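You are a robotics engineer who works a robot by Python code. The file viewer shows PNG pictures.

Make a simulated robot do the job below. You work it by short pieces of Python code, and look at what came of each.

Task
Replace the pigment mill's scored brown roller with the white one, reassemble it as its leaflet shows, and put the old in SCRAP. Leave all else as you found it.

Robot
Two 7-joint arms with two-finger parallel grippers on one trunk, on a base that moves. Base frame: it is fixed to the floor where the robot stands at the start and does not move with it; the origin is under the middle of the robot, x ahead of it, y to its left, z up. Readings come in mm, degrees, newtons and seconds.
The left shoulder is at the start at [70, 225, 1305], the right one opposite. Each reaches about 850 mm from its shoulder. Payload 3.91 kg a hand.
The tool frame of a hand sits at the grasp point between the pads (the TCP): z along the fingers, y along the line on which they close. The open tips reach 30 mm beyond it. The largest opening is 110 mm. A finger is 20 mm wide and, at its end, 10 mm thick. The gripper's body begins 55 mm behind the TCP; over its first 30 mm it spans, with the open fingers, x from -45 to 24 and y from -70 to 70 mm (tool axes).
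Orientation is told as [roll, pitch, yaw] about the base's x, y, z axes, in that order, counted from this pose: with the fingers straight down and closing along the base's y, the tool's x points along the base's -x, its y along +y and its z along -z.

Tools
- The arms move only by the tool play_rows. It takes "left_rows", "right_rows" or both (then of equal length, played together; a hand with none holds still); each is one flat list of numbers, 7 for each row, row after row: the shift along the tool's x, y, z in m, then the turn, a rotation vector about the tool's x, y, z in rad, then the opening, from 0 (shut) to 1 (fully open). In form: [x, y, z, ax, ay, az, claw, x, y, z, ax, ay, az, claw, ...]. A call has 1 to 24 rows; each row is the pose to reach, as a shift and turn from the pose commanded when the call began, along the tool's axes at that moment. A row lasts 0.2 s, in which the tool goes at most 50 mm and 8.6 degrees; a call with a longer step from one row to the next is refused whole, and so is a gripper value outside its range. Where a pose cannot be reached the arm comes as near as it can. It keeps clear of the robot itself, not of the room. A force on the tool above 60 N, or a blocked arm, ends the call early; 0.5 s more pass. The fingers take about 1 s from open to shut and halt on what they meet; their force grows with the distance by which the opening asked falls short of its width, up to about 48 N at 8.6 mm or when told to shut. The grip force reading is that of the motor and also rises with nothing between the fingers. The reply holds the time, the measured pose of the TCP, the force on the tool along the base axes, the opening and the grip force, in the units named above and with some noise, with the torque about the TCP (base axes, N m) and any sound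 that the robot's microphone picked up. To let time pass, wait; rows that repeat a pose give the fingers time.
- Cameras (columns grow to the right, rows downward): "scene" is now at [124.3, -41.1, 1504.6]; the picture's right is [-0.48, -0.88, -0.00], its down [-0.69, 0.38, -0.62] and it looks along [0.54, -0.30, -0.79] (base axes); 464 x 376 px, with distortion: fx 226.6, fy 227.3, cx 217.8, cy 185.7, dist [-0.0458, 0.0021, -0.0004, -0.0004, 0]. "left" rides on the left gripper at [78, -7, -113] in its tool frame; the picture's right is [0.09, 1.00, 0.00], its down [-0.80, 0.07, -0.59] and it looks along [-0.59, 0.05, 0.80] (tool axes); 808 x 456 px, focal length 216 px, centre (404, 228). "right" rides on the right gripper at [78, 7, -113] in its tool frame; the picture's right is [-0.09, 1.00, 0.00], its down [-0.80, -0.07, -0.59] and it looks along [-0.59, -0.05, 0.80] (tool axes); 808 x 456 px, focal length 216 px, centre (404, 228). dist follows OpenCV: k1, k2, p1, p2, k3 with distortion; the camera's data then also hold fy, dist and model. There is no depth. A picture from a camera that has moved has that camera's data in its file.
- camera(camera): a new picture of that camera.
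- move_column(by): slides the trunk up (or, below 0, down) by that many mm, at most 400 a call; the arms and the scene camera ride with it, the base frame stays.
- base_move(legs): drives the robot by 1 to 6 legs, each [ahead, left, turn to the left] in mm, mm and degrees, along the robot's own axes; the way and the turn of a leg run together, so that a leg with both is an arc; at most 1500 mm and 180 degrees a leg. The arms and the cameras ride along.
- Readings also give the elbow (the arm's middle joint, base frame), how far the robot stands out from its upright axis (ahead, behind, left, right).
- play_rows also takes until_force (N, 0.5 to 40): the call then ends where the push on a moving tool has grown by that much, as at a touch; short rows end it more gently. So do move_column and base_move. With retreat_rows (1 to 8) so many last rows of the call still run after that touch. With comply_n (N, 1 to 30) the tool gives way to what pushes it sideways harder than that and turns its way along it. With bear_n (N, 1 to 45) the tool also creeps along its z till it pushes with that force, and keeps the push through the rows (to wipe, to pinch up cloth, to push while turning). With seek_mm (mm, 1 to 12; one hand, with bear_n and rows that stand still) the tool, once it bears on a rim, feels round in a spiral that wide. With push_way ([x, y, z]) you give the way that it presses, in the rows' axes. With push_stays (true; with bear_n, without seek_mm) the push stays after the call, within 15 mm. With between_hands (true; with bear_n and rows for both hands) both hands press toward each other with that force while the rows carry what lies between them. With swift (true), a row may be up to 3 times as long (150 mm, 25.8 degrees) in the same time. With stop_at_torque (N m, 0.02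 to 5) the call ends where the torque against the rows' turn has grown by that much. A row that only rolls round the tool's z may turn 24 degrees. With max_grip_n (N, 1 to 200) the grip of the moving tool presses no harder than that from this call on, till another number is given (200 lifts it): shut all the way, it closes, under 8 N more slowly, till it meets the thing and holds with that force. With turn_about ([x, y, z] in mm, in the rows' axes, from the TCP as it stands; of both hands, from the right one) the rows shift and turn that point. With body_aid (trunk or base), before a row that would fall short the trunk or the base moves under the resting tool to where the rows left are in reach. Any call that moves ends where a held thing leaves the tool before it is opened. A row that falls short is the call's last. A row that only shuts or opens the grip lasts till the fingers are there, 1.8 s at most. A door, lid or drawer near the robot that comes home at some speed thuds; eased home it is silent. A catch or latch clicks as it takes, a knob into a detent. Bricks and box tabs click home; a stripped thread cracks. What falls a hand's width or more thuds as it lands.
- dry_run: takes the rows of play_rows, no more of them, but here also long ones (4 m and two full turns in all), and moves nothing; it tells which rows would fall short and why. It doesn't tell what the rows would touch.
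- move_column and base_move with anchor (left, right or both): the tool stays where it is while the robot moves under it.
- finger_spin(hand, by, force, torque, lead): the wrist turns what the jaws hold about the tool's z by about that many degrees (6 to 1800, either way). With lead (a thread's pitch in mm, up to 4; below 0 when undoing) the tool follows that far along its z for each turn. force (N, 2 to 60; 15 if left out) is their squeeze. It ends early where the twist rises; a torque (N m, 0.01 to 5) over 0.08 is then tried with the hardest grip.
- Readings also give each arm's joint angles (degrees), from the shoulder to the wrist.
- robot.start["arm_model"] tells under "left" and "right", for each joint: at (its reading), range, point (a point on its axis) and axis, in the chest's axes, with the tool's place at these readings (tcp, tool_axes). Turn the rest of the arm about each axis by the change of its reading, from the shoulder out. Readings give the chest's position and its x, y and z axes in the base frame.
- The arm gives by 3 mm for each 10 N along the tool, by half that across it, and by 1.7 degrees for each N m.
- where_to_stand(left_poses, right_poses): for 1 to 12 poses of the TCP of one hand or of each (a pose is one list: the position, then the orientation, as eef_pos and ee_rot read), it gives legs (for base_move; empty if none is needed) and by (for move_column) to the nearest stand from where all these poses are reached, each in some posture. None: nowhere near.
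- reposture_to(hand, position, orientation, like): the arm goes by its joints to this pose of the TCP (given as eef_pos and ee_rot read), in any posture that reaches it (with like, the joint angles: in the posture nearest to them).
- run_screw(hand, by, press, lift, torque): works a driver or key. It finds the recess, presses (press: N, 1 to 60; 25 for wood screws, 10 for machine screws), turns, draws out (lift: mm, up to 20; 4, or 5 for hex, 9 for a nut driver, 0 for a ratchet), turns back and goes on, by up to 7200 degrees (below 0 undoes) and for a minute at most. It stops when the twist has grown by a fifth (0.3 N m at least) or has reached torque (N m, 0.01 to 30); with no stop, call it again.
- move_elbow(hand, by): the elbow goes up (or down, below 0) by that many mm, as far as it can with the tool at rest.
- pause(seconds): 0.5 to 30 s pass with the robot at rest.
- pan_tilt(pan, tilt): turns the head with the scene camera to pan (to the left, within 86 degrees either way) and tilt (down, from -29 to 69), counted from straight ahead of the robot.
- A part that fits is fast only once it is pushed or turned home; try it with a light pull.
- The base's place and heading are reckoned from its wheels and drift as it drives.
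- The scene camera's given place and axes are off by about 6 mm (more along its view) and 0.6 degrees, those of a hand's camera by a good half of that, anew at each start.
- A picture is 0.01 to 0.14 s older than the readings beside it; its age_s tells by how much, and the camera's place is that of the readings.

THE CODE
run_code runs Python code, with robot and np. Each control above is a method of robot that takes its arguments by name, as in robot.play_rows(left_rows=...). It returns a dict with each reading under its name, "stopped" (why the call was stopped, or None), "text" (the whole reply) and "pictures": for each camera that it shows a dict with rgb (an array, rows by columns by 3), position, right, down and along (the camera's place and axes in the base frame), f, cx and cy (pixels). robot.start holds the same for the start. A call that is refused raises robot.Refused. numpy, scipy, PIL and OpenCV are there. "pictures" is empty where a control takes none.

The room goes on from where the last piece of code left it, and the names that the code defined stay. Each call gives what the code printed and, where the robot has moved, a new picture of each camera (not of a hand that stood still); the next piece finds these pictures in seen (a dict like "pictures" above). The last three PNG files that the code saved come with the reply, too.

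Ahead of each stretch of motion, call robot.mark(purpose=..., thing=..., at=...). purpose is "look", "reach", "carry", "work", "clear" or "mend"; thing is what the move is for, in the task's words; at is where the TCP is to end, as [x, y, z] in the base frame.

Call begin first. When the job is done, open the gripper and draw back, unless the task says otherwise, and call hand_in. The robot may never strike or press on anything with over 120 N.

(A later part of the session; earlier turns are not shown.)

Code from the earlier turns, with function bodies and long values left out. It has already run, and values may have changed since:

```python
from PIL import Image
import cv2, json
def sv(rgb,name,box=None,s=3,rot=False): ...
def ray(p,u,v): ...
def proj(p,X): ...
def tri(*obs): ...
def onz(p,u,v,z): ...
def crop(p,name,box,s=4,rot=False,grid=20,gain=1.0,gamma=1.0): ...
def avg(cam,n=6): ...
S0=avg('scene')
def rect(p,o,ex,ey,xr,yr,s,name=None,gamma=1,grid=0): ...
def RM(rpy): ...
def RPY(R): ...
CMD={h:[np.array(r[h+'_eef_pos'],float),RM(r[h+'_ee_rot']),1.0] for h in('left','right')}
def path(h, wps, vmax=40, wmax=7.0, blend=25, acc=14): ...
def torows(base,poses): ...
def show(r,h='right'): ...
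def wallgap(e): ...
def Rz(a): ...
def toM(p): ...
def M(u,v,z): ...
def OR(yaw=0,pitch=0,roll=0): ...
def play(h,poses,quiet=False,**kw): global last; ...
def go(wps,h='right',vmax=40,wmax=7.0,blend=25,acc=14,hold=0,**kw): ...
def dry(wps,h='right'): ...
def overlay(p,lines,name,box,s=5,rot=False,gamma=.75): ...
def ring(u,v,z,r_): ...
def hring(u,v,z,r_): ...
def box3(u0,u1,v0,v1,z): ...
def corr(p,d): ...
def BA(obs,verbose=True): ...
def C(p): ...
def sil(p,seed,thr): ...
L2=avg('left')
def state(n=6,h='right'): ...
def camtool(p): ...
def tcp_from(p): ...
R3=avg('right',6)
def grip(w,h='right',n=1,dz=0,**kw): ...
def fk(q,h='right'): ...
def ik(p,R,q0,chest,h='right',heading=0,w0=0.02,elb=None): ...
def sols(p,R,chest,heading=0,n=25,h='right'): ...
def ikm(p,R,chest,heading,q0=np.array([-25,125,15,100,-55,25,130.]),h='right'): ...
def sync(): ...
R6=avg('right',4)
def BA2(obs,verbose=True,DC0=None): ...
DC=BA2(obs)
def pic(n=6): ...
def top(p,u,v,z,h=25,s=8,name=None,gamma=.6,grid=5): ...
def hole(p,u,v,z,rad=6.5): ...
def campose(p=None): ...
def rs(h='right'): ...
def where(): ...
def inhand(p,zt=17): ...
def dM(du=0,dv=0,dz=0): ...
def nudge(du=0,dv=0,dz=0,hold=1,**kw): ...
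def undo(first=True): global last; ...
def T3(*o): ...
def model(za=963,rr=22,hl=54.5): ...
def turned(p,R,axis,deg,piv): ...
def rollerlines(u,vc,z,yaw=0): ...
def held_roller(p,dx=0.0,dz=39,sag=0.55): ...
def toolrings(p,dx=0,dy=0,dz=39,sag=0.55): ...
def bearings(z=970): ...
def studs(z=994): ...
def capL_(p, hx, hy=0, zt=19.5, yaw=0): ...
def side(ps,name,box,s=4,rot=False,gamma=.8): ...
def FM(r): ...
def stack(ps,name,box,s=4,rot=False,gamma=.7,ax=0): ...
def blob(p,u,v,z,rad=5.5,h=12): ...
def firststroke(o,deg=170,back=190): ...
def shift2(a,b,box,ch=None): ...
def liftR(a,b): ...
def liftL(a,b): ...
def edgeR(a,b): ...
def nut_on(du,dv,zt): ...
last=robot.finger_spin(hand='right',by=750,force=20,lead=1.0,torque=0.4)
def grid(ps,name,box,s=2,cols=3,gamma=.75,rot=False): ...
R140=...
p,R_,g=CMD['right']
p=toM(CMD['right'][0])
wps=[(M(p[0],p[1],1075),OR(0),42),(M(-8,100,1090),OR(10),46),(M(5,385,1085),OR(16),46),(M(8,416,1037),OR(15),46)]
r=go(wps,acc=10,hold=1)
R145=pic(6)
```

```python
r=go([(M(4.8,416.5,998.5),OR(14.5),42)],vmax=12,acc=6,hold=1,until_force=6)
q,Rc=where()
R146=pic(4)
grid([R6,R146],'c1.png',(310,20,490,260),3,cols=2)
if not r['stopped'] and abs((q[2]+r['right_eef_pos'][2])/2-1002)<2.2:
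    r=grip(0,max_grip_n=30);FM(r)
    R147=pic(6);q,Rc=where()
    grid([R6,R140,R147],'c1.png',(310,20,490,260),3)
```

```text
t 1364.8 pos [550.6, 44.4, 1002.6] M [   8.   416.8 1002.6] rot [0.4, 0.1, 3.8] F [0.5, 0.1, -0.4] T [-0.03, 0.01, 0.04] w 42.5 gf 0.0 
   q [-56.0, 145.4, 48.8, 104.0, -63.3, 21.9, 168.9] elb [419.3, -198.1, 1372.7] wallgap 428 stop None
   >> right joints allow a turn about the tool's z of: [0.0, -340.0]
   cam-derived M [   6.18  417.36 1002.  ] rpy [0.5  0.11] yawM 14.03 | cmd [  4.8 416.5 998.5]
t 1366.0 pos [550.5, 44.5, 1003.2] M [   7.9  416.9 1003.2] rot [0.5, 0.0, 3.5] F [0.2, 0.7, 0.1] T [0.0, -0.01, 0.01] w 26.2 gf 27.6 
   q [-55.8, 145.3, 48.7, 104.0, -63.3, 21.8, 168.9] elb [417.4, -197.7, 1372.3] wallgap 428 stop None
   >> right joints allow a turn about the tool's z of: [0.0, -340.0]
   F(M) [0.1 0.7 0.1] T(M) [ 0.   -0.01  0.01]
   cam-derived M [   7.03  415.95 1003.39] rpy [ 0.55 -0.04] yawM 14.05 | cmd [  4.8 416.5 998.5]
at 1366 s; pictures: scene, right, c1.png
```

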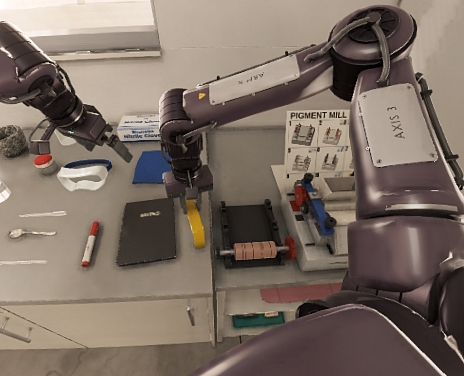

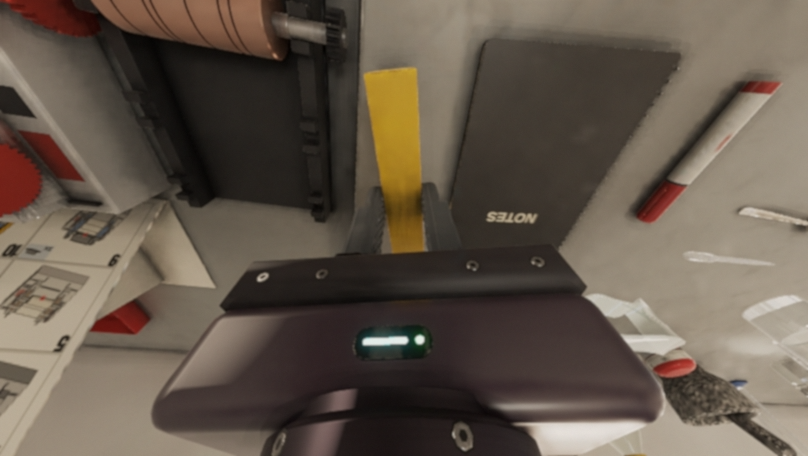

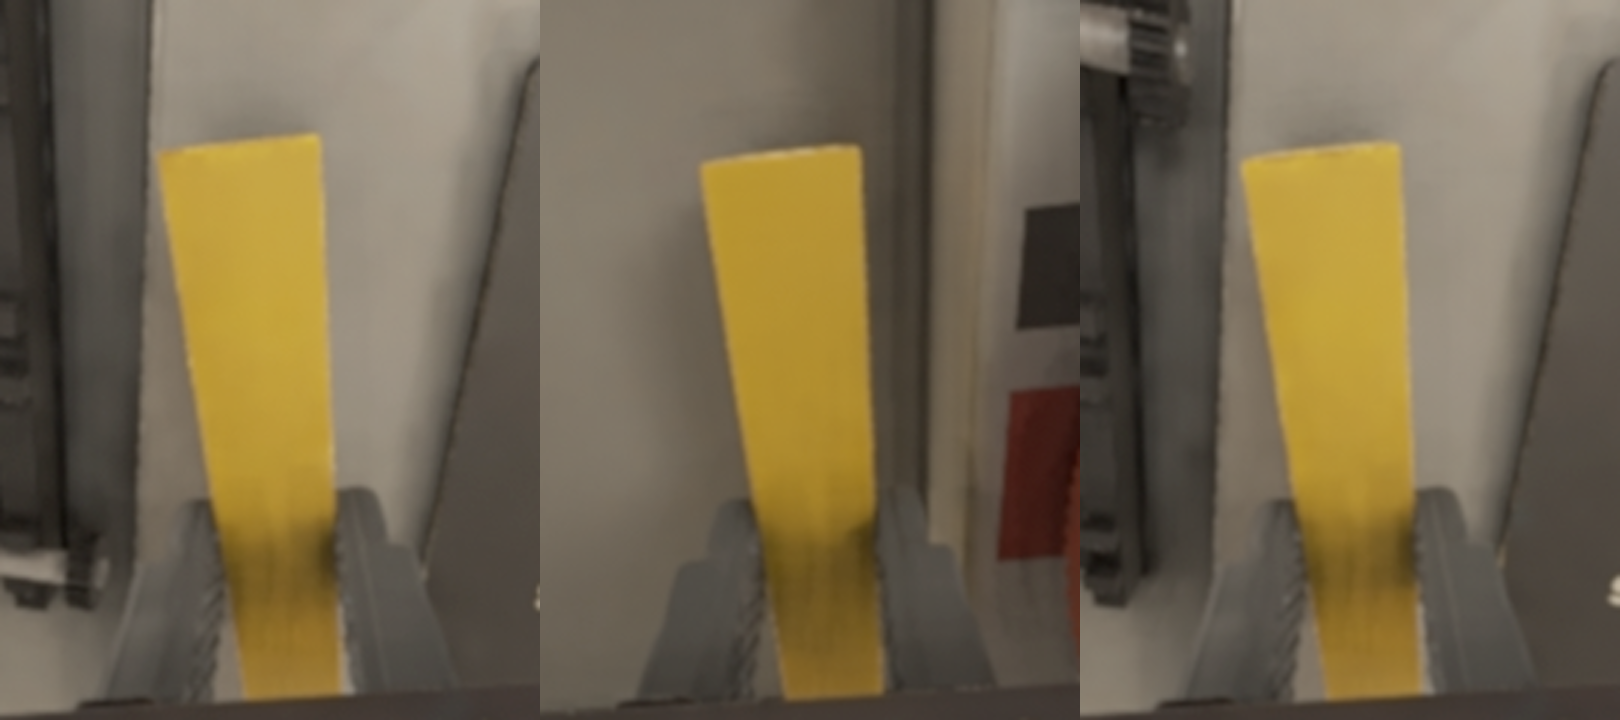

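```python
robot.mark(purpose='carry',thing='left gear guard',at=M(-11,106,1021).tolist())
wps=[(M(5,414,1045),OR(15),None),(M(0,330,1100),OR(14),None),(M(-10,140,1120),OR(2),None),(M(-12,108,1116),OR(0),None),(M(-12,108,1098),OR(0),None)]
dry(wps)
r=go(wps,acc=9,hold=2,blend=18)
q,Rc=where();FM(r)
R148=pic(8);zt=q[2]-23.8
print('nut R3',hole(R3,-80,75,1008),'now',hole(R148,-80,75,1008),'zt',zt)
ims=[top(R3,-80,100,997.5,30,10,grid=5),top(R148,-80,100,zt,30,10,grid=5)]
ims2=[top(R3,-80,100,925,30,10,grid=5),top(R148,-80,100,925,30,10,grid=5)]
Image.fromarray(np.vstack([np.hstack(ims),np.hstack(ims2)])).save('c1.png')
```

```text
every row is in reach
t 1369.4 pos [477.8, -257.1, 1101.1] M [  -8.9  107.1 1101.1] rot [0.4, 0.3, -10.7] F [-0.1, 0.6, -1.5] T [0.02, 0.0, 0.02] w 26.1 gf 26.7 
   q [16.8, 130.6, -20.0, 120.6, -68.7, 33.6, 142.5] elb [197.9, -347.9, 1429.4] wallgap 238 stop None
   >> right joints allow a turn about the tool's z of: [30.0, -320.0]
   cam-derived M [  -9.93  108.76 1099.79] rpy [0.6  0.25] yawM -0.18 | cmd [ -12.  108. 1098.]
   F(M) [-0.2  0.6 -1.5] T(M) [0.02 0.   0.02]
nut R3 [-80.03  73.88] now [-78.11  75.  ] zt 1075.9869363032985
at 1369 s; pictures: scene, right, c1.png
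```

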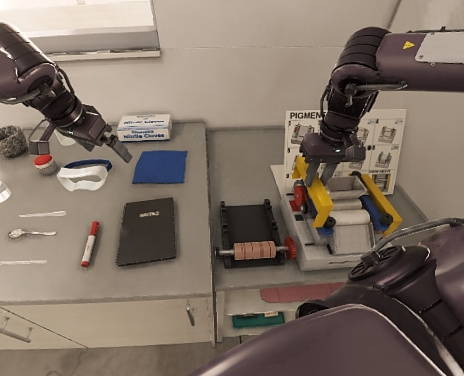

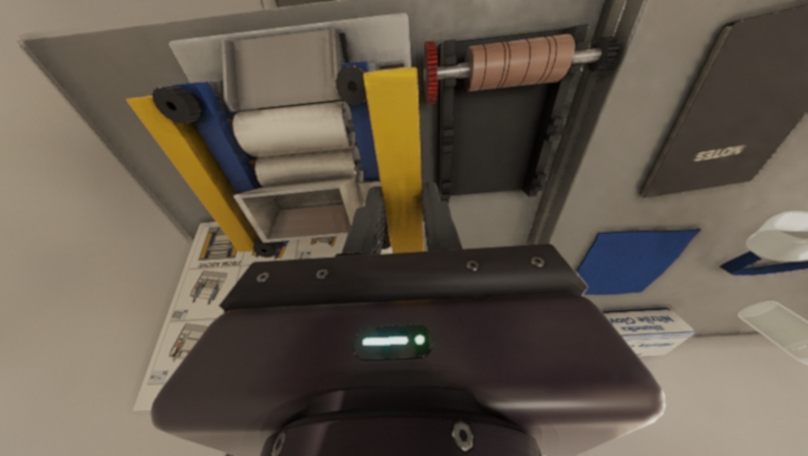

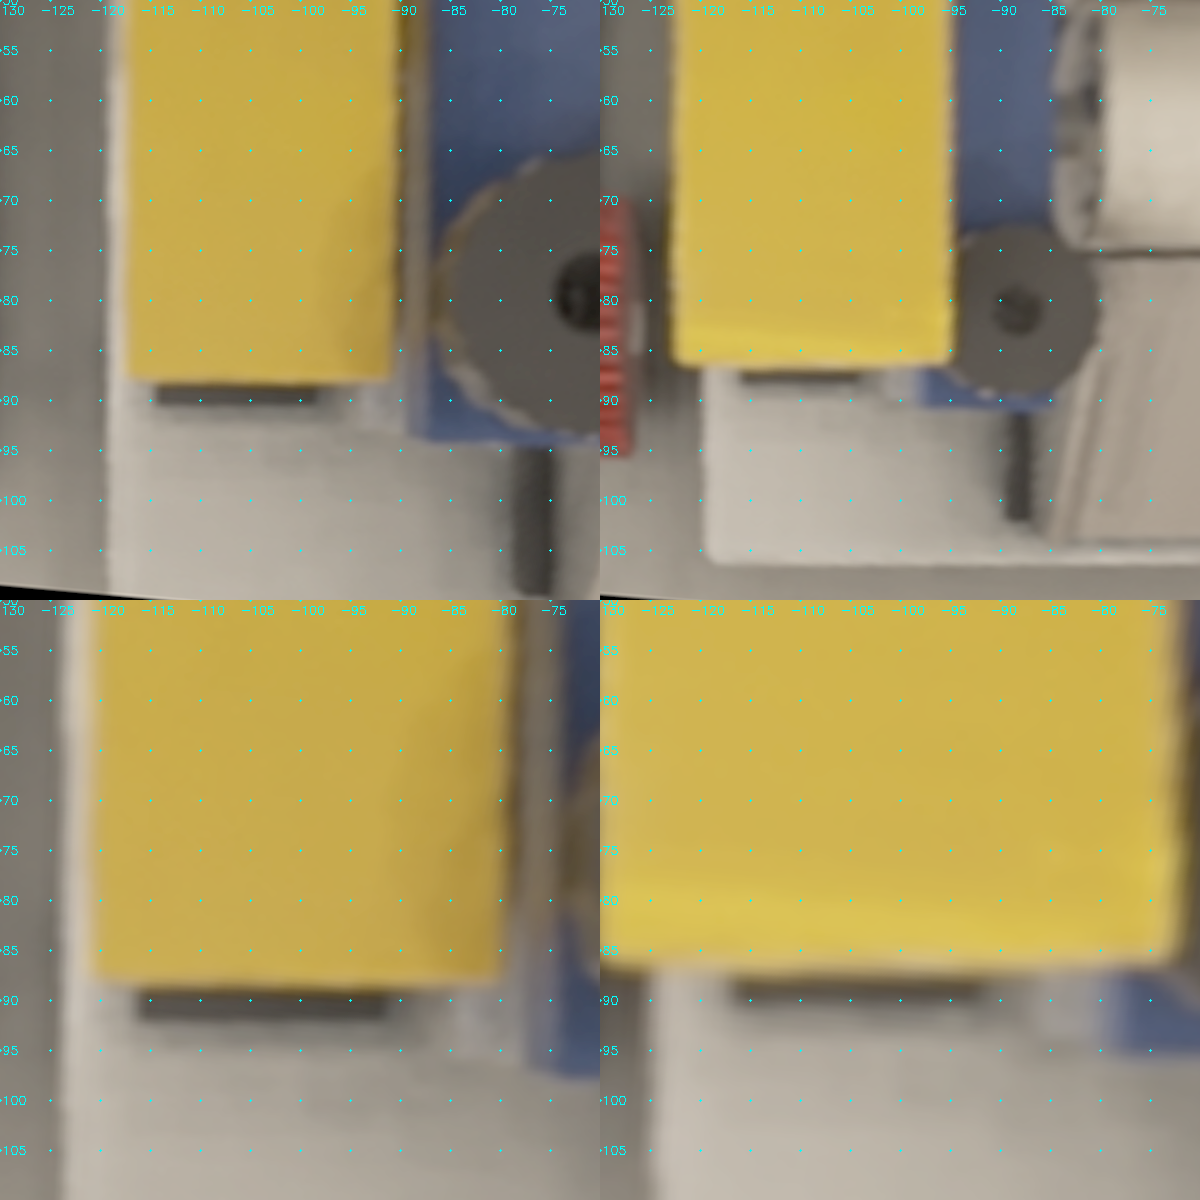

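```python
p,R_,g=CMD['right']
R2=OR(0.1)
r=go([(p+dM(.8,-2,-12),R2,None),(p+dM(.8,-2,-66),R2,None)],vmax=8,acc=5,blend=4,hold=1,until_force=5)
q,Rc=where();FM(r)
R149=pic(8);zt=q[2]-23.8
print('nut',hole(R149,-80,75,1008),'zt',zt)
ims=[top(R3,-80,100,997.5,30,10,grid=5),top(R149,-80,100,zt,30,10,grid=5)]
ims2=[top(R3,-80,100,925,30,10,grid=5),top(R149,-80,100,925,30,10,grid=5)]
Image.fromarray(np.vstack([np.hstack(ims),np.hstack(ims2)])).save('c1.png')
Lg1=avg('left',8);crop(Lg1,'c2.png',(0,60,200,260),5,rot=True,gamma=.7)
```

```text
t 1372.7 pos [476.6, -258.7, 1032.2] M [  -9.8  105.3 1032.2] rot [0.4, 0.3, -10.7] F [-0.6, 0.3, -0.5] T [0.03, 0.05, -0.02] w 26.1 gf 27.4 
   q [14.0, 123.9, -26.2, 121.8, -63.6, 23.1, 144.0] elb [218.4, -362.4, 1401.5] wallgap 228 stop None
   >> right joints allow a turn about the tool's z of: [30.0, -320.0]
   cam-derived M [ -10.91  105.28 1031.85] rpy [0.55 0.29] yawM -0.23 | cmd [ -11.2  106.  1032. ]
   F(M) [-0.6  0.2 -0.5] T(M) [ 0.02  0.06 -0.02]
nut [-79.25  74.  ] zt 1008.0452942579075
at 1373 s; pictures: scene, right, c1.png, c2.png
```

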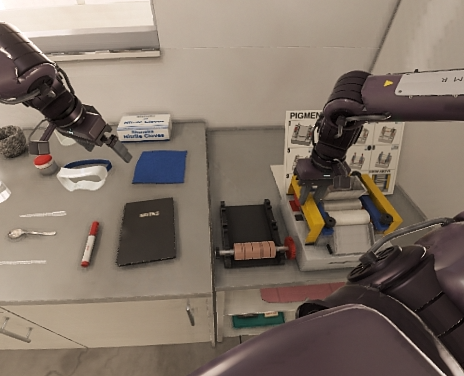

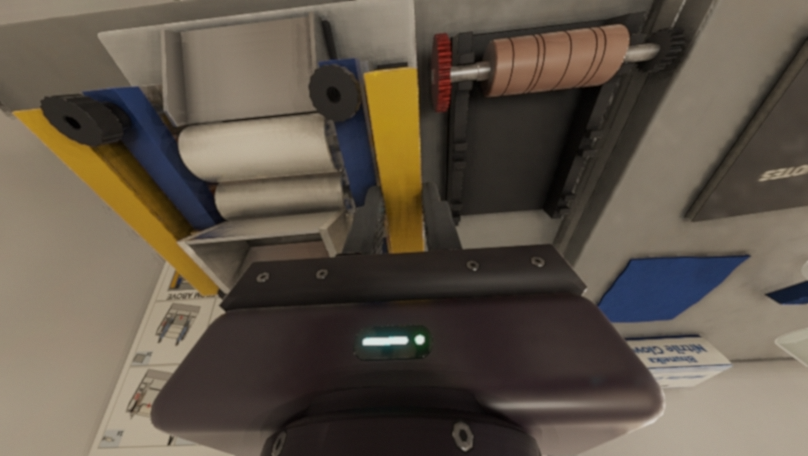

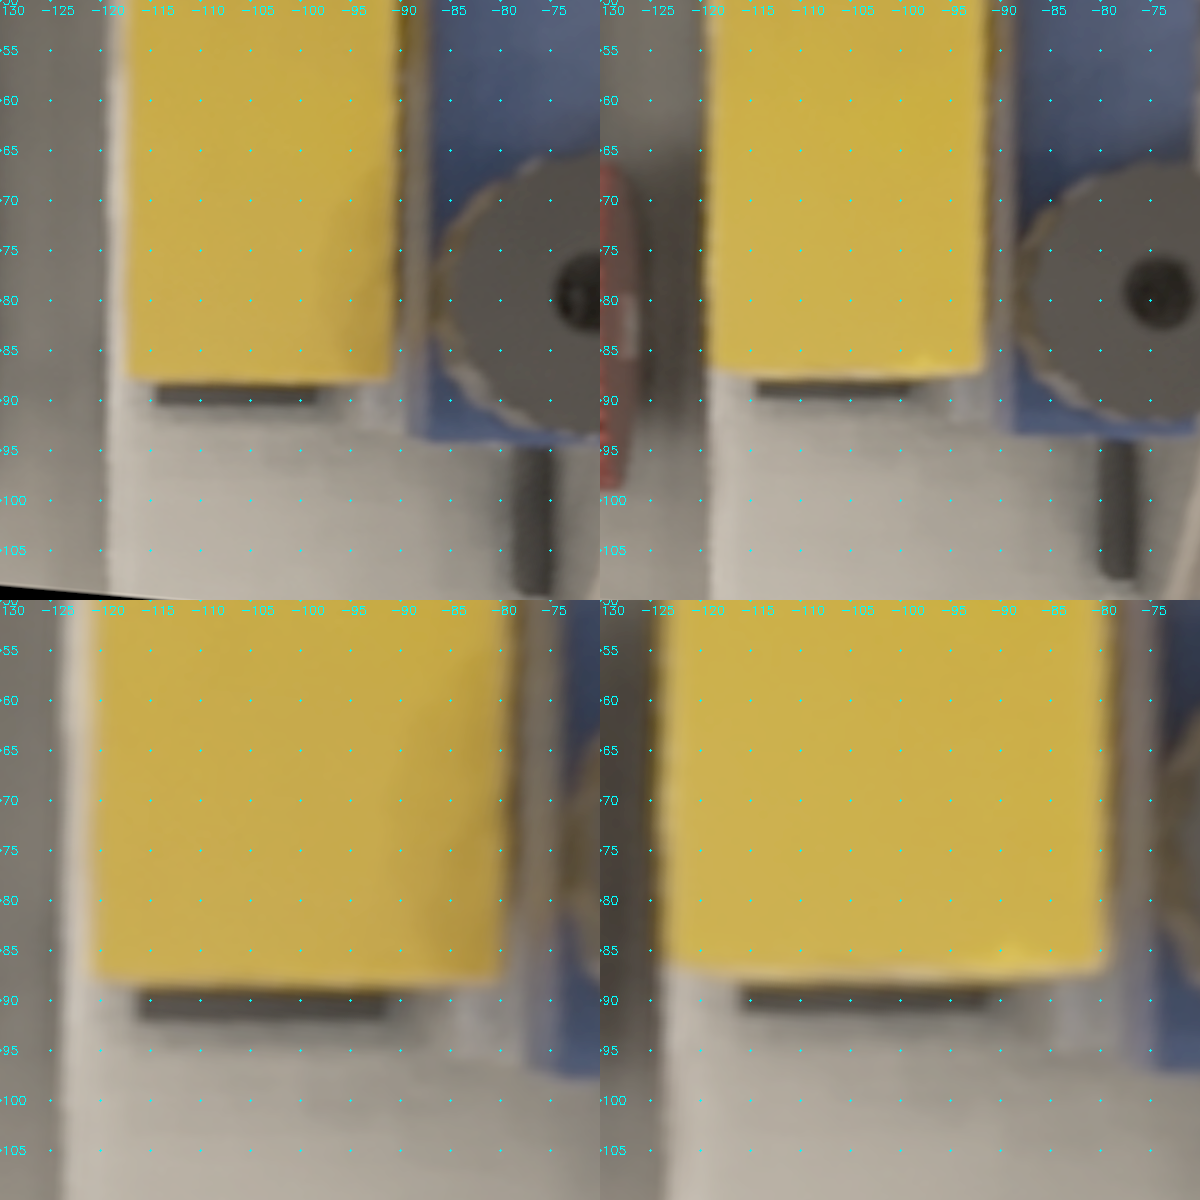

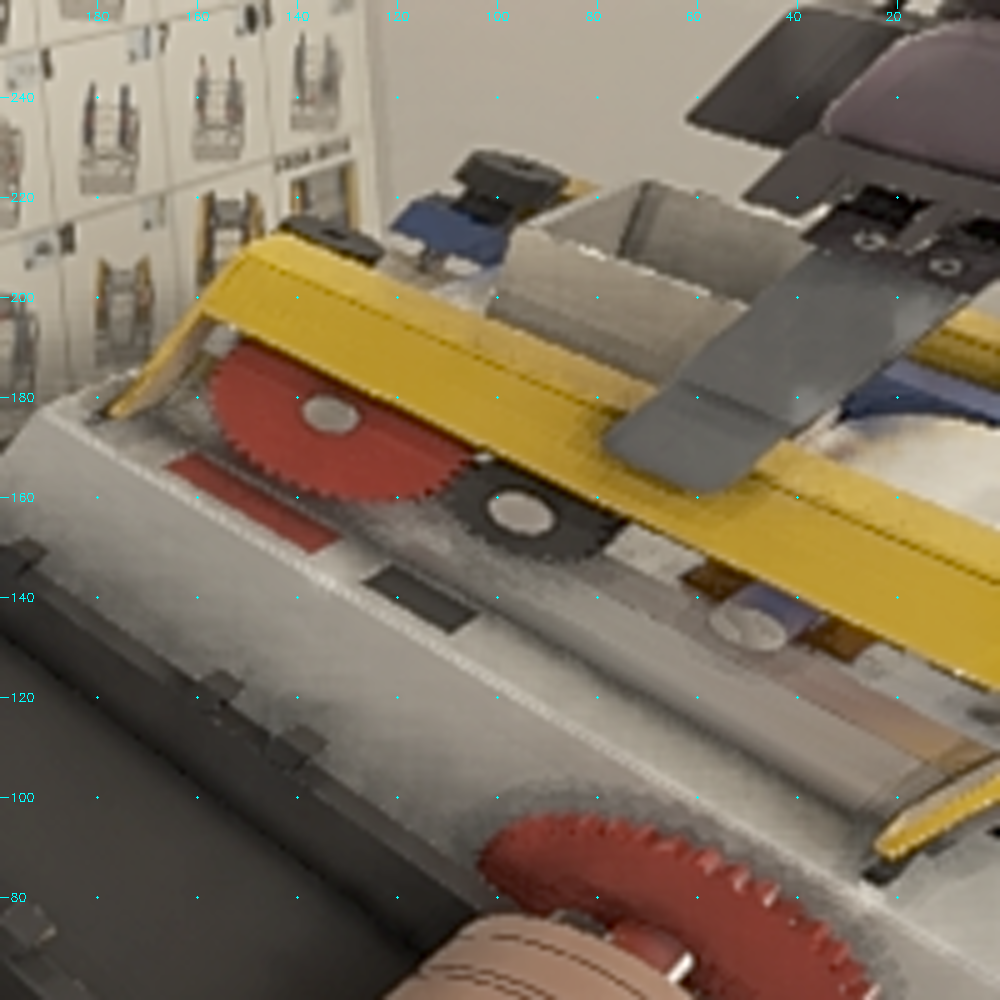

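```python
robot.mark(purpose='work',thing='left gear guard',at=M(-11,104,1020).tolist())
p,R_,g=CMD['right']
r=play('right',[(p+dM(*d),R_,0.) for d in [(.4,-.8,-1),(.7,-1.5,-2),(.7,-1.5,-3.5),(.7,-1.5,-5.5),(.7,-1.5,-7.5),(.7,-1.5,-9.5),(.7,-1.5,-11.5),(.7,-1.5,-13.5),(.7,-1.5,-15.5)]],until_force=7)
q,Rc=where();FM(r)
snapped='snap' in r['text']
print(snapped)
if snapped:
    robot.mark(purpose='work',thing='left gear guard (light pull)',at=M(-11,104,1021).tolist())
    p,R_,g=CMD['right']
    r=play('right',[(p+dM(0,0,dz),R_,0.) for dz in (.5,1.0,1.4,1.4,1.4)]);FM(r);where()
R150=pic(8);zt=q[2]-23.8
ims=[top(R3,-80,100,997.5,30,10,grid=5),top(R150,-80,100,zt,30,10,grid=5)]
Image.fromarray(np.hstack(ims)).save('c1.png')
Lg2=avg('left',8);crop(Lg2,'c2.png',(0,60,200,260),5,rot=True,gamma=.7)
```

```text
t 1375.1 pos [476.5, -257.8, 1022.9] M [ -10.1  106.2 1022.9] rot [0.6, 0.1, -10.6] F [-3.9, 0.2, -0.4] T [0.07, -0.12, -0.03] w 26.1 gf 27.2 
   q [13.5, 122.8, -27.2, 121.6, -62.8, 21.5, 143.8] elb [224.5, -365.1, 1396.6] wallgap 226 stop stopped in row 9 (right hand): the force on the tool changed by as much as was asked; the commanded pose now lies on the row's line, as far along as the tool got
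   >> right joints allow a turn about the tool's z of: [30.0, -320.0]
   >> heard: snap
   >> stopped in row 9 (right hand): the force on the tool changed by as much as was asked; the commanded pose now lies on the row's line, as far along as the tool got
   cam-derived M [ -12.11  103.96 1021.55] rpy [0.67 0.2 ] yawM -0.28 | cmd [ -10.06  106.2  1022.9 ]
   F(M) [-3.9 -0.5 -0.4] T(M) [ 0.09 -0.1  -0.03]
True
t 1376.1 pos [476.5, -257.8, 1022.9] M [ -10.1  106.2 1022.9] rot [0.6, 0.1, -10.6] F [-2.3, 0.5, -5.1] T [-0.04, -0.15, 0.01] w 26.1 gf 27.5 
   q [13.7, 122.9, -27.4, 121.8, -62.7, 21.5, 143.9] elb [223.6, -369.2, 1397.3] wallgap 222 stop None
   >> right joints allow a turn about the tool's z of: [30.0, -320.0]
   F(M) [-2.4  0.1 -5.1] T(M) [-0.01 -0.15  0.01]
   cam-derived M [ -12.02  103.97 1021.64] rpy [0.66 0.21] yawM -0.28 | cmd [ -10.06  106.2  1024.3 ]
at 1376 s; pictures: scene, right, c1.png, c2.png
```

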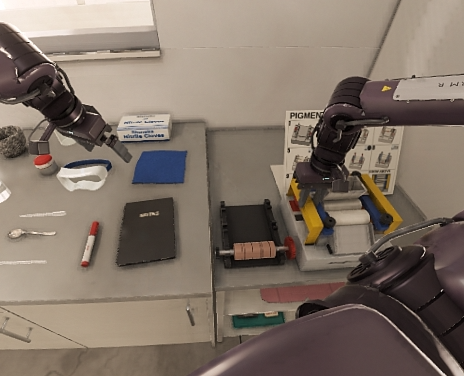

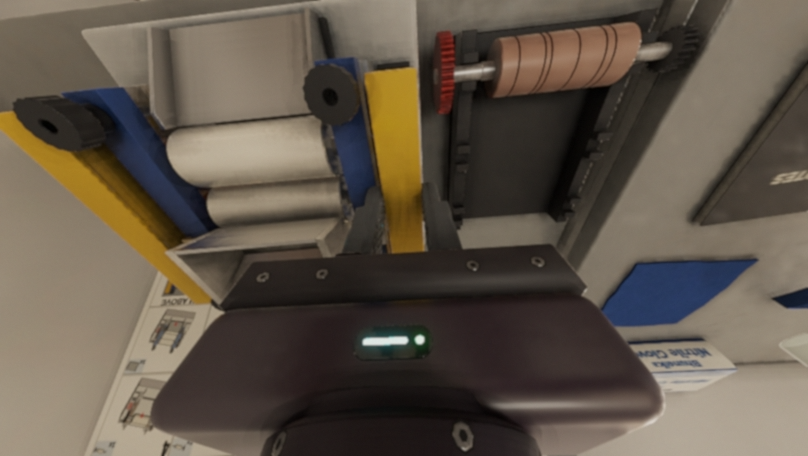

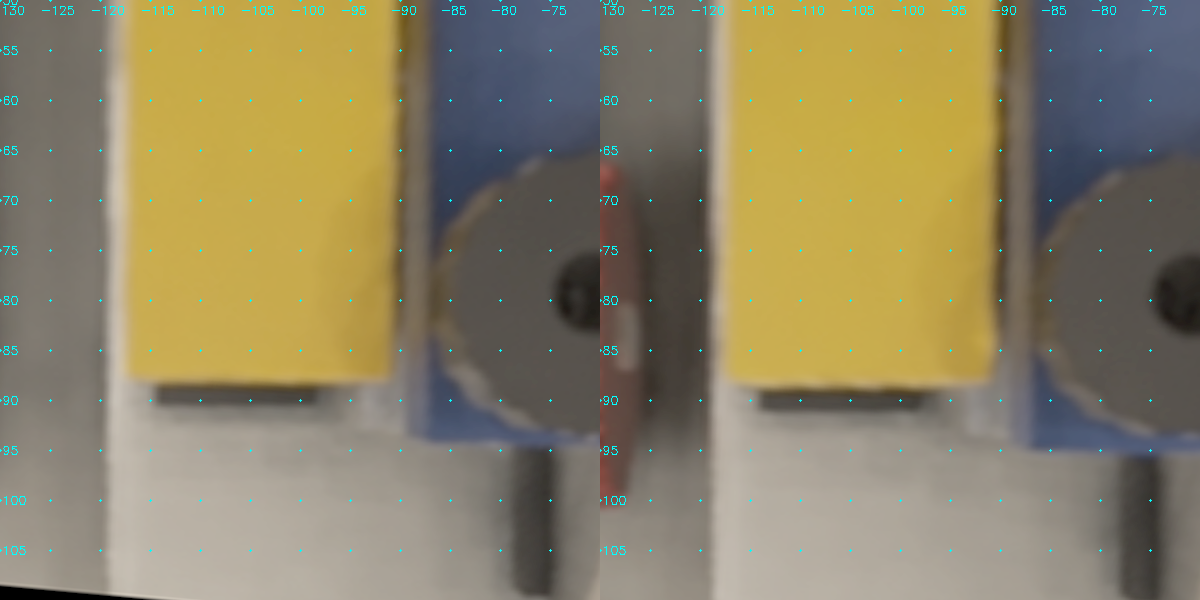

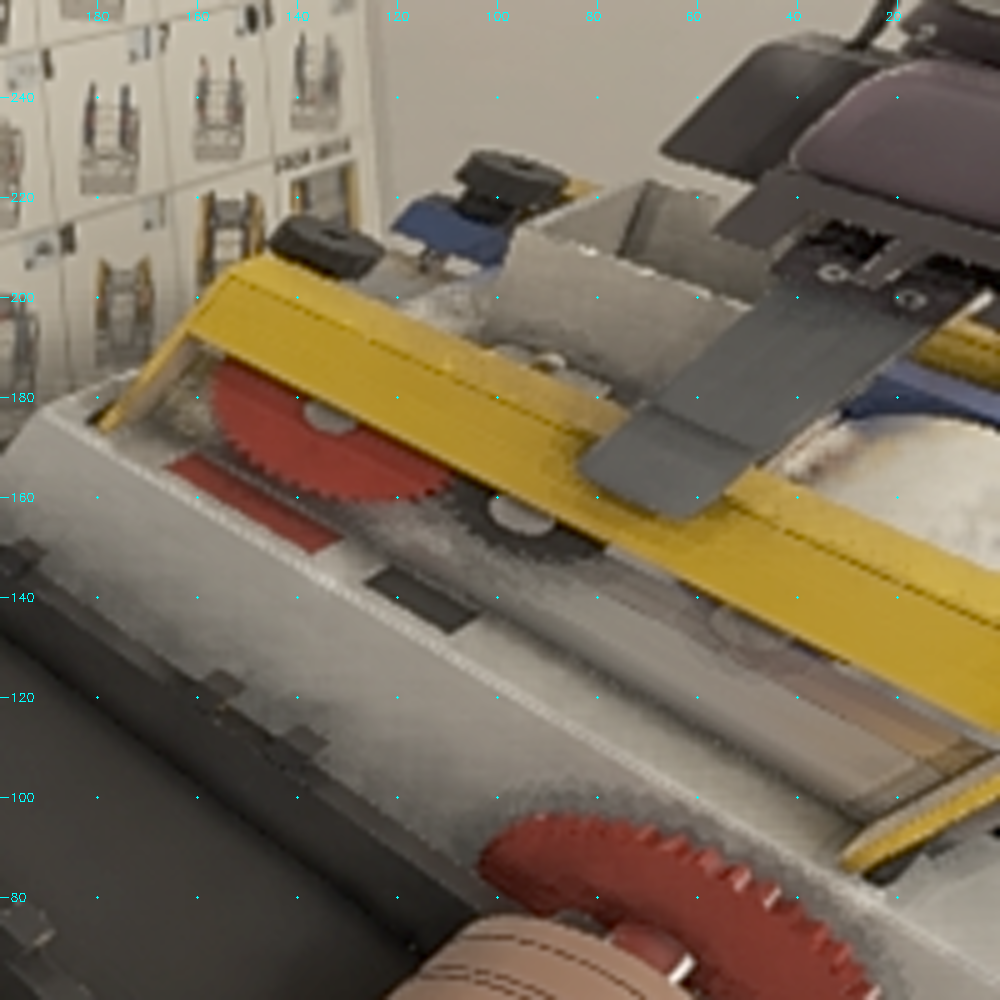

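```python
robot.mark(purpose='clear',thing='left gear guard',at=M(-11,104,1023).tolist())
p,R_,g=CMD['right']
r=play('right',[(p+dM(-.5,0,-1.3),R_,0.),(p+dM(-.5,0,-1.3),R_,40/110)])
R151=pic(6)
# which stored pictures see the red tray?
cands=[]
for k in [k for k,v in globals().items() if isinstance(v,dict) and 'rgb' in v and k[0] in 'RLS']:
    p_=globals()[k]
    try:
        uv=proj(p_,[M(385,-60,880),M(385,-170,880),M(385,-280,880)])
    except Exception as e: continue
    H,W=p_['rgb'].shape[:2]
    n=0
    for x,y in uv:
        if 4<x<W-4 and 4<y<H-4:
            px=p_['rgb'][int(y)-3:int(y)+4,int(x)-3:int(x)+4].reshape(-1,3).astype(float)
            n+=((px[:,0]>1.7*px[:,1])&(px[:,0]>50)).mean()>.2
    if n: cands.append((k,n,toM(p_['position']).round(0).tolist()))
print(cands)
```

```text
t 1377.0 pos [477.1, -259.3, 1022.9] M [  -9.2  104.8 1022.9] rot [0.7, 0.2, -10.6] F [-1.0, -0.2, 1.2] T [0.01, 0.01, 0.0] w 40.3 gf 0.0 
   q [13.9, 123.0, -27.4, 121.9, -62.8, 21.6, 143.8] elb [221.9, -364.8, 1397.5] wallgap 226 stop None
   >> right joints allow a turn about the tool's z of: [30.0, -320.0]
[('L1', np.int64(1), [27.0, 417.0, 1290.0]), ('L2', np.int64(1), [27.0, 417.0, 1290.0]), ('R6', np.int64(1), [-71.0, 404.0, 1111.0]), ('R60', np.int64(1), [44.0, 153.0, 1054.0]), ('R145', np.int64(1), [-66.0, 401.0, 1154.0]), ('R146', np.int64(1), [-71.0, 404.0, 1115.0]), ('R147', np.int64(1), [-70.0, 403.0, 1116.0])]
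at 1377 s; pictures: scene, right
```

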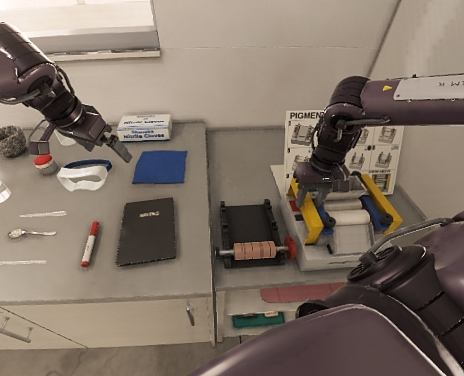

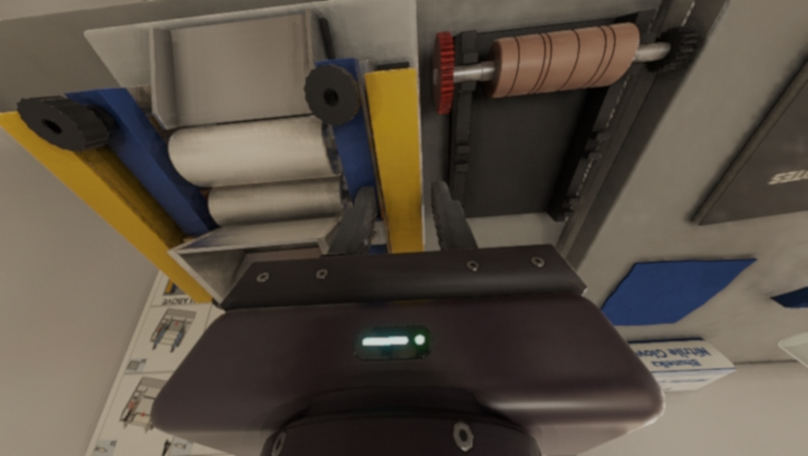

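```python
ims=[]
for k in ('L2','R60','R145','R147'):
    p_=globals()[k]
    uv=proj(p_,[M(385,-120,880)])[0];print(k,uv)
    x0=int(np.clip(uv[0]-90,0,808-180));y0=int(np.clip(uv[1]-65,0,456-130))
    a=((p_['rgb'][y0:y0+130,x0:x0+180]/255.)**.7*255).astype(np.uint8)
    ims.append(cv2.resize(a,None,fx=5,fy=5,interpolation=cv2.INTER_CUBIC)[::-1,::-1])
Image.fromarray(np.vstack([np.hstack(ims[:2]),np.hstack(ims[2:])])).save('c1.png')
Lx=avg('left',8)
Image.fromarray(cv2.resize(Lx['rgb'][::-1,::-1],None,fx=2,fy=2,interpolation=cv2.INTER_CUBIC)).save('c2.png')
Image.fromarray(cv2.resize(S0['rgb'],None,fx=3,fy=3,interpolation=cv2.INTER_CUBIC)).save('c3.png')
```

```text
L2 [354.7  219.43]
R60 [230.91 425.94]
R145 [106.33 293.99]
R147 [ 88.53 312.62]
at 1377 s; pictures: c1.png, c2.png, c3.png
```

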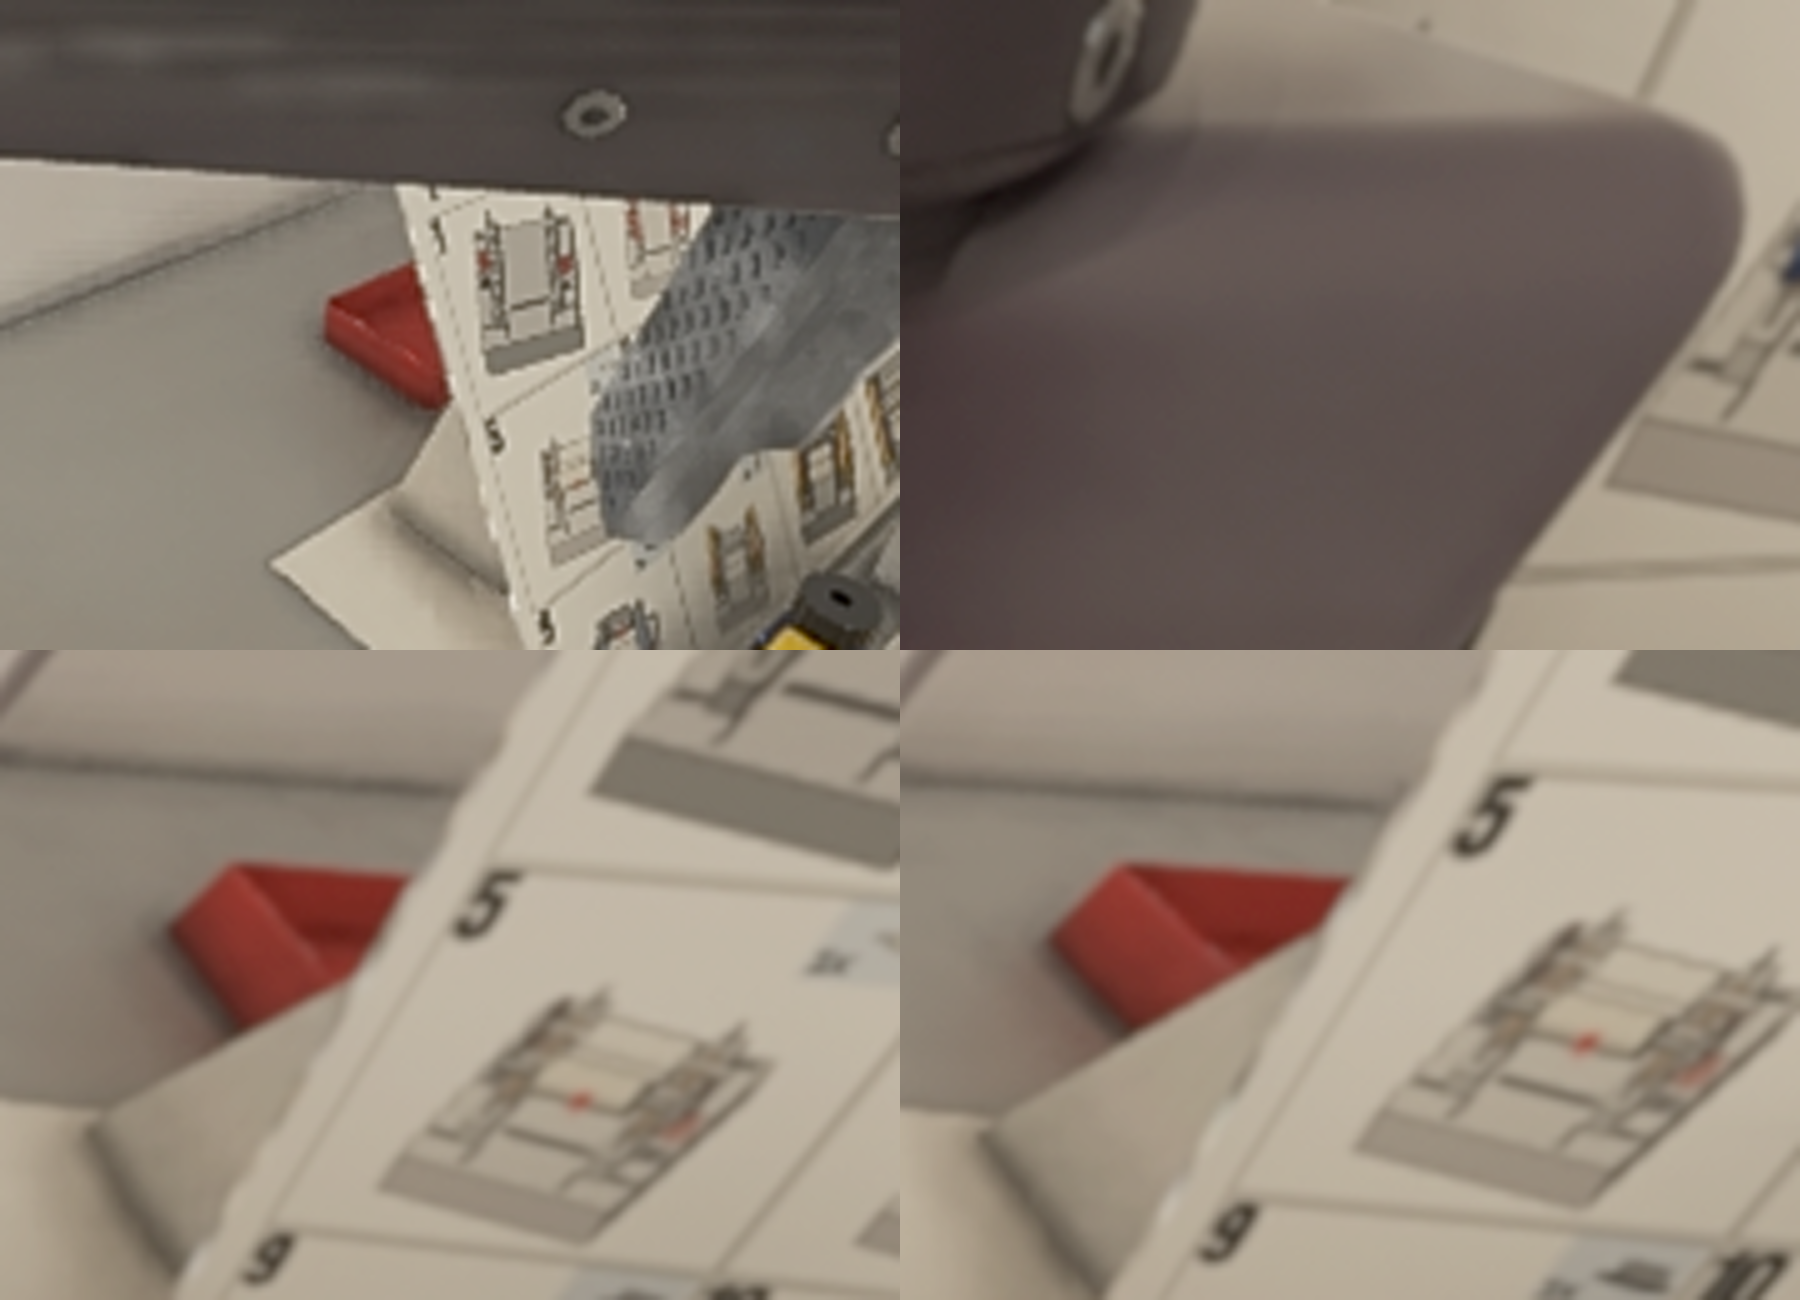

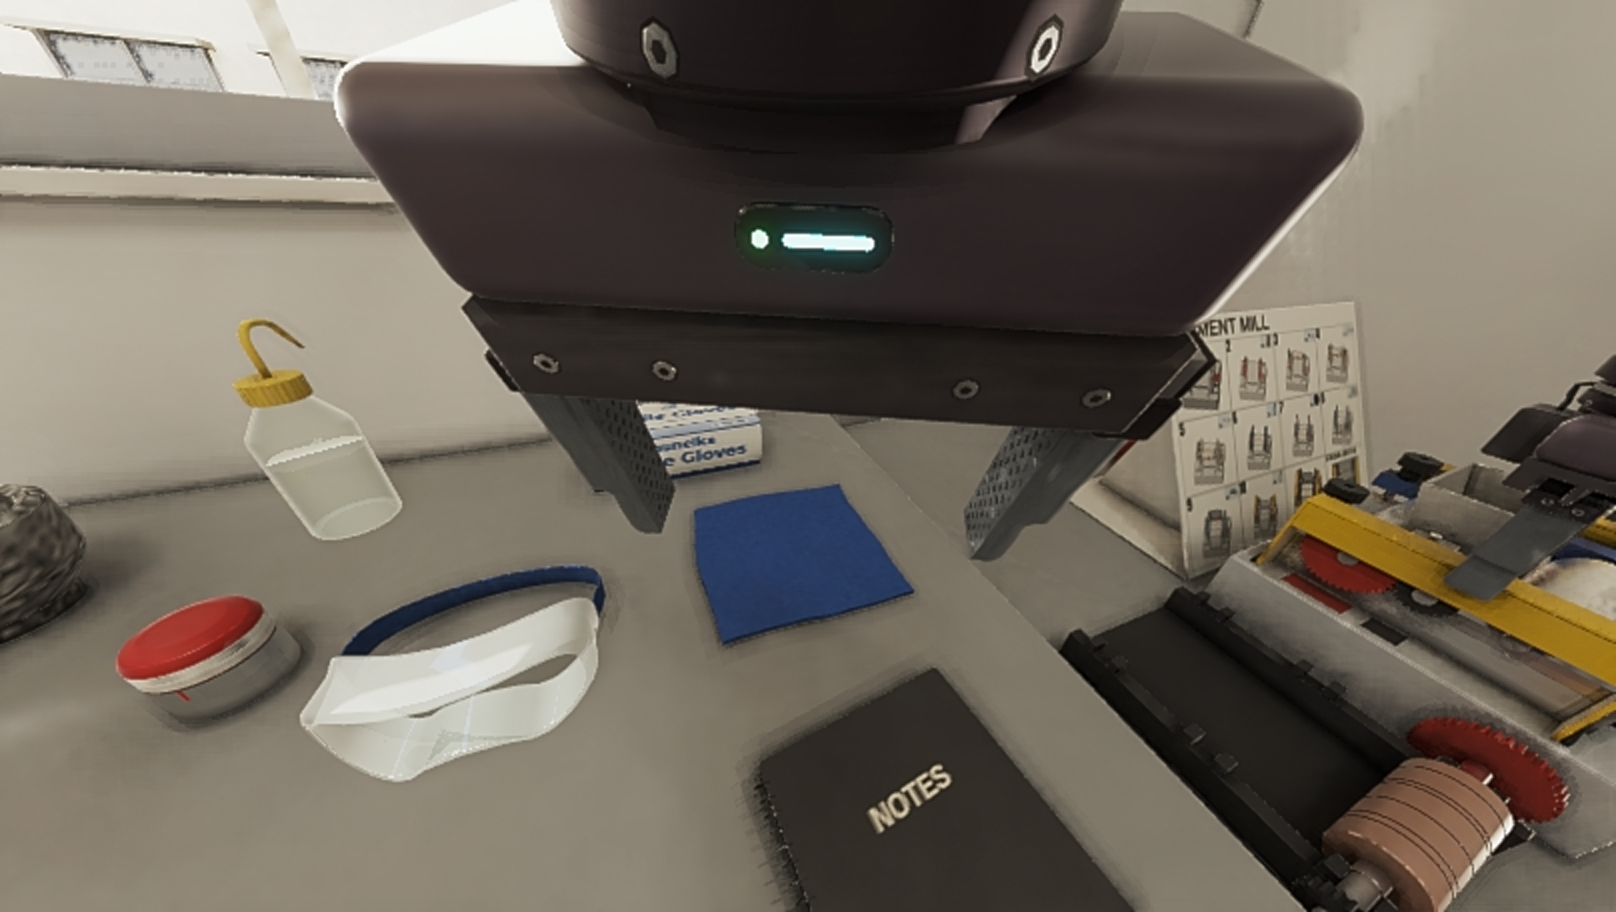

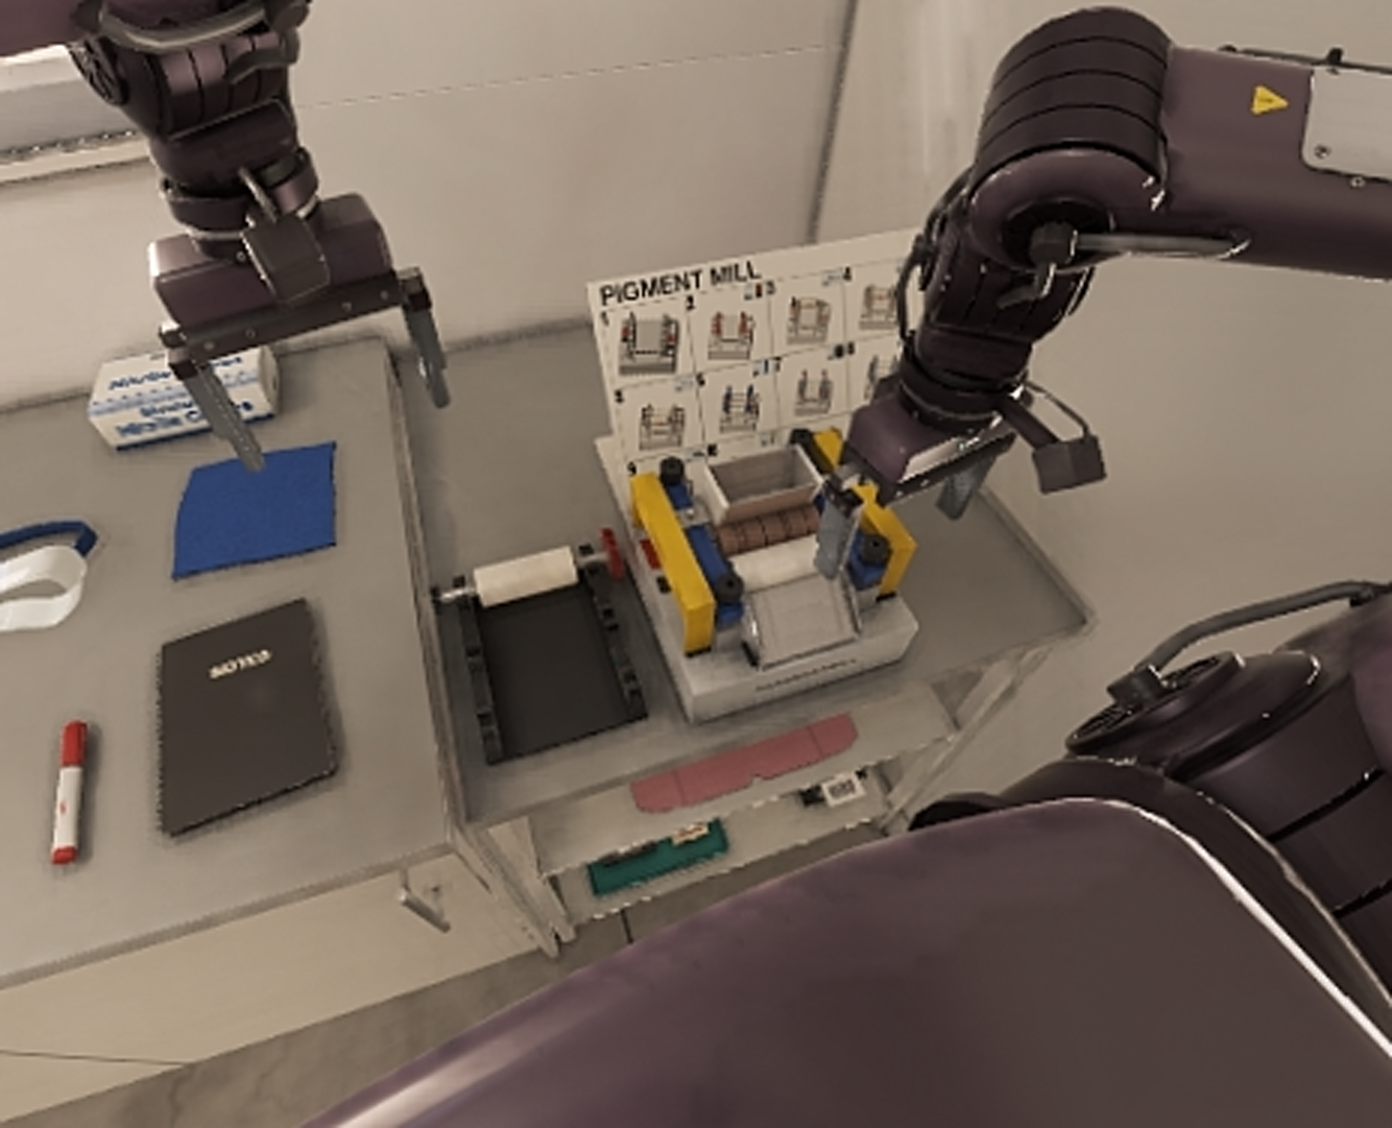

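```python
for p_,nm in ((L2,'L'),(R145,'R'),(R147,'R'),(Lx,'L')): 
    if 'cam' not in p_: p_['cam']=nm
print('rim corner',T3((L2,377.9,222.9),(R145,148.5,314.9),(R147,135.5,333.9)))
for p_,u,v in ((L2,378.5,215.5),(R145,161.9,301.5),(R147,149.9,319.5)):
    print('bottom corner',toM(onz(C(p_),u,v,850)))
print('L2 front bottom corner',toM(onz(C(L2),264+180-84-.5,154+130-81-.5,850)))
# overview of the leaflet from several pictures
Sx=avg('scene');Sx['cam']='S'
print(DC.keys())
lf=[(126,108,850),(268,108,1125),(268,-312,1125),(126,-312,850),(126,108,850)]
foot=[(126,108,852),(305,108,852),(305,-312,852)]
tray=[(337,-60,880),(434,-60,880),(434,-290,880),(337,-290,880),(337,-60,880)]
try: a=overlay(C(Sx),[lf,foot,tray],None,(230,80,464,270),4)
except Exception as e: print(e);a=overlay(Sx,[lf,foot,tray],None,(230,80,464,270),4)
b=overlay(C(R145),[lf,foot,tray],None,(0,170,280,456),3,rot=True)
Image.fromarray(a).save('c1.png');Image.fromarray(b).save('c2.png')
overlay(C(L2),[lf,foot,tray],'c3.png',(230,130,470,290),5,rot=True)
q=np.array(last['right_joint angles']);t,Rr,pts=fk(q);print(np.round(np.linalg.norm(np.diff(np.vstack([pts,t]),axis=0),axis=1)))
print(np.linalg.norm(pts[3]-pts[1]),np.linalg.norm(pts[4]-pts[3]),np.linalg.norm(pts[5]-pts[3]),np.linalg.norm(t-pts[5]))
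```

```text
rim corner (array([445.21, -60.39, 888.8 ]), [0.5, 0.9, 1.2])
bottom corner [452.14 -70.39 850.  ]
bottom corner [454.   -70.05 850.  ]
bottom corner [462.01 -73.76 850.  ]
L2 front bottom corner [360.61 -67.04 850.  ]
dict_keys(['L', 'R'])
'S'
[ 70.  90. 211. 286.  75.  55. 135.]
300.66767680673655 285.6819560280278 326.78212558477395 189.90342061509978
at 1377 s; pictures: c1.png, c2.png, c3.png
```

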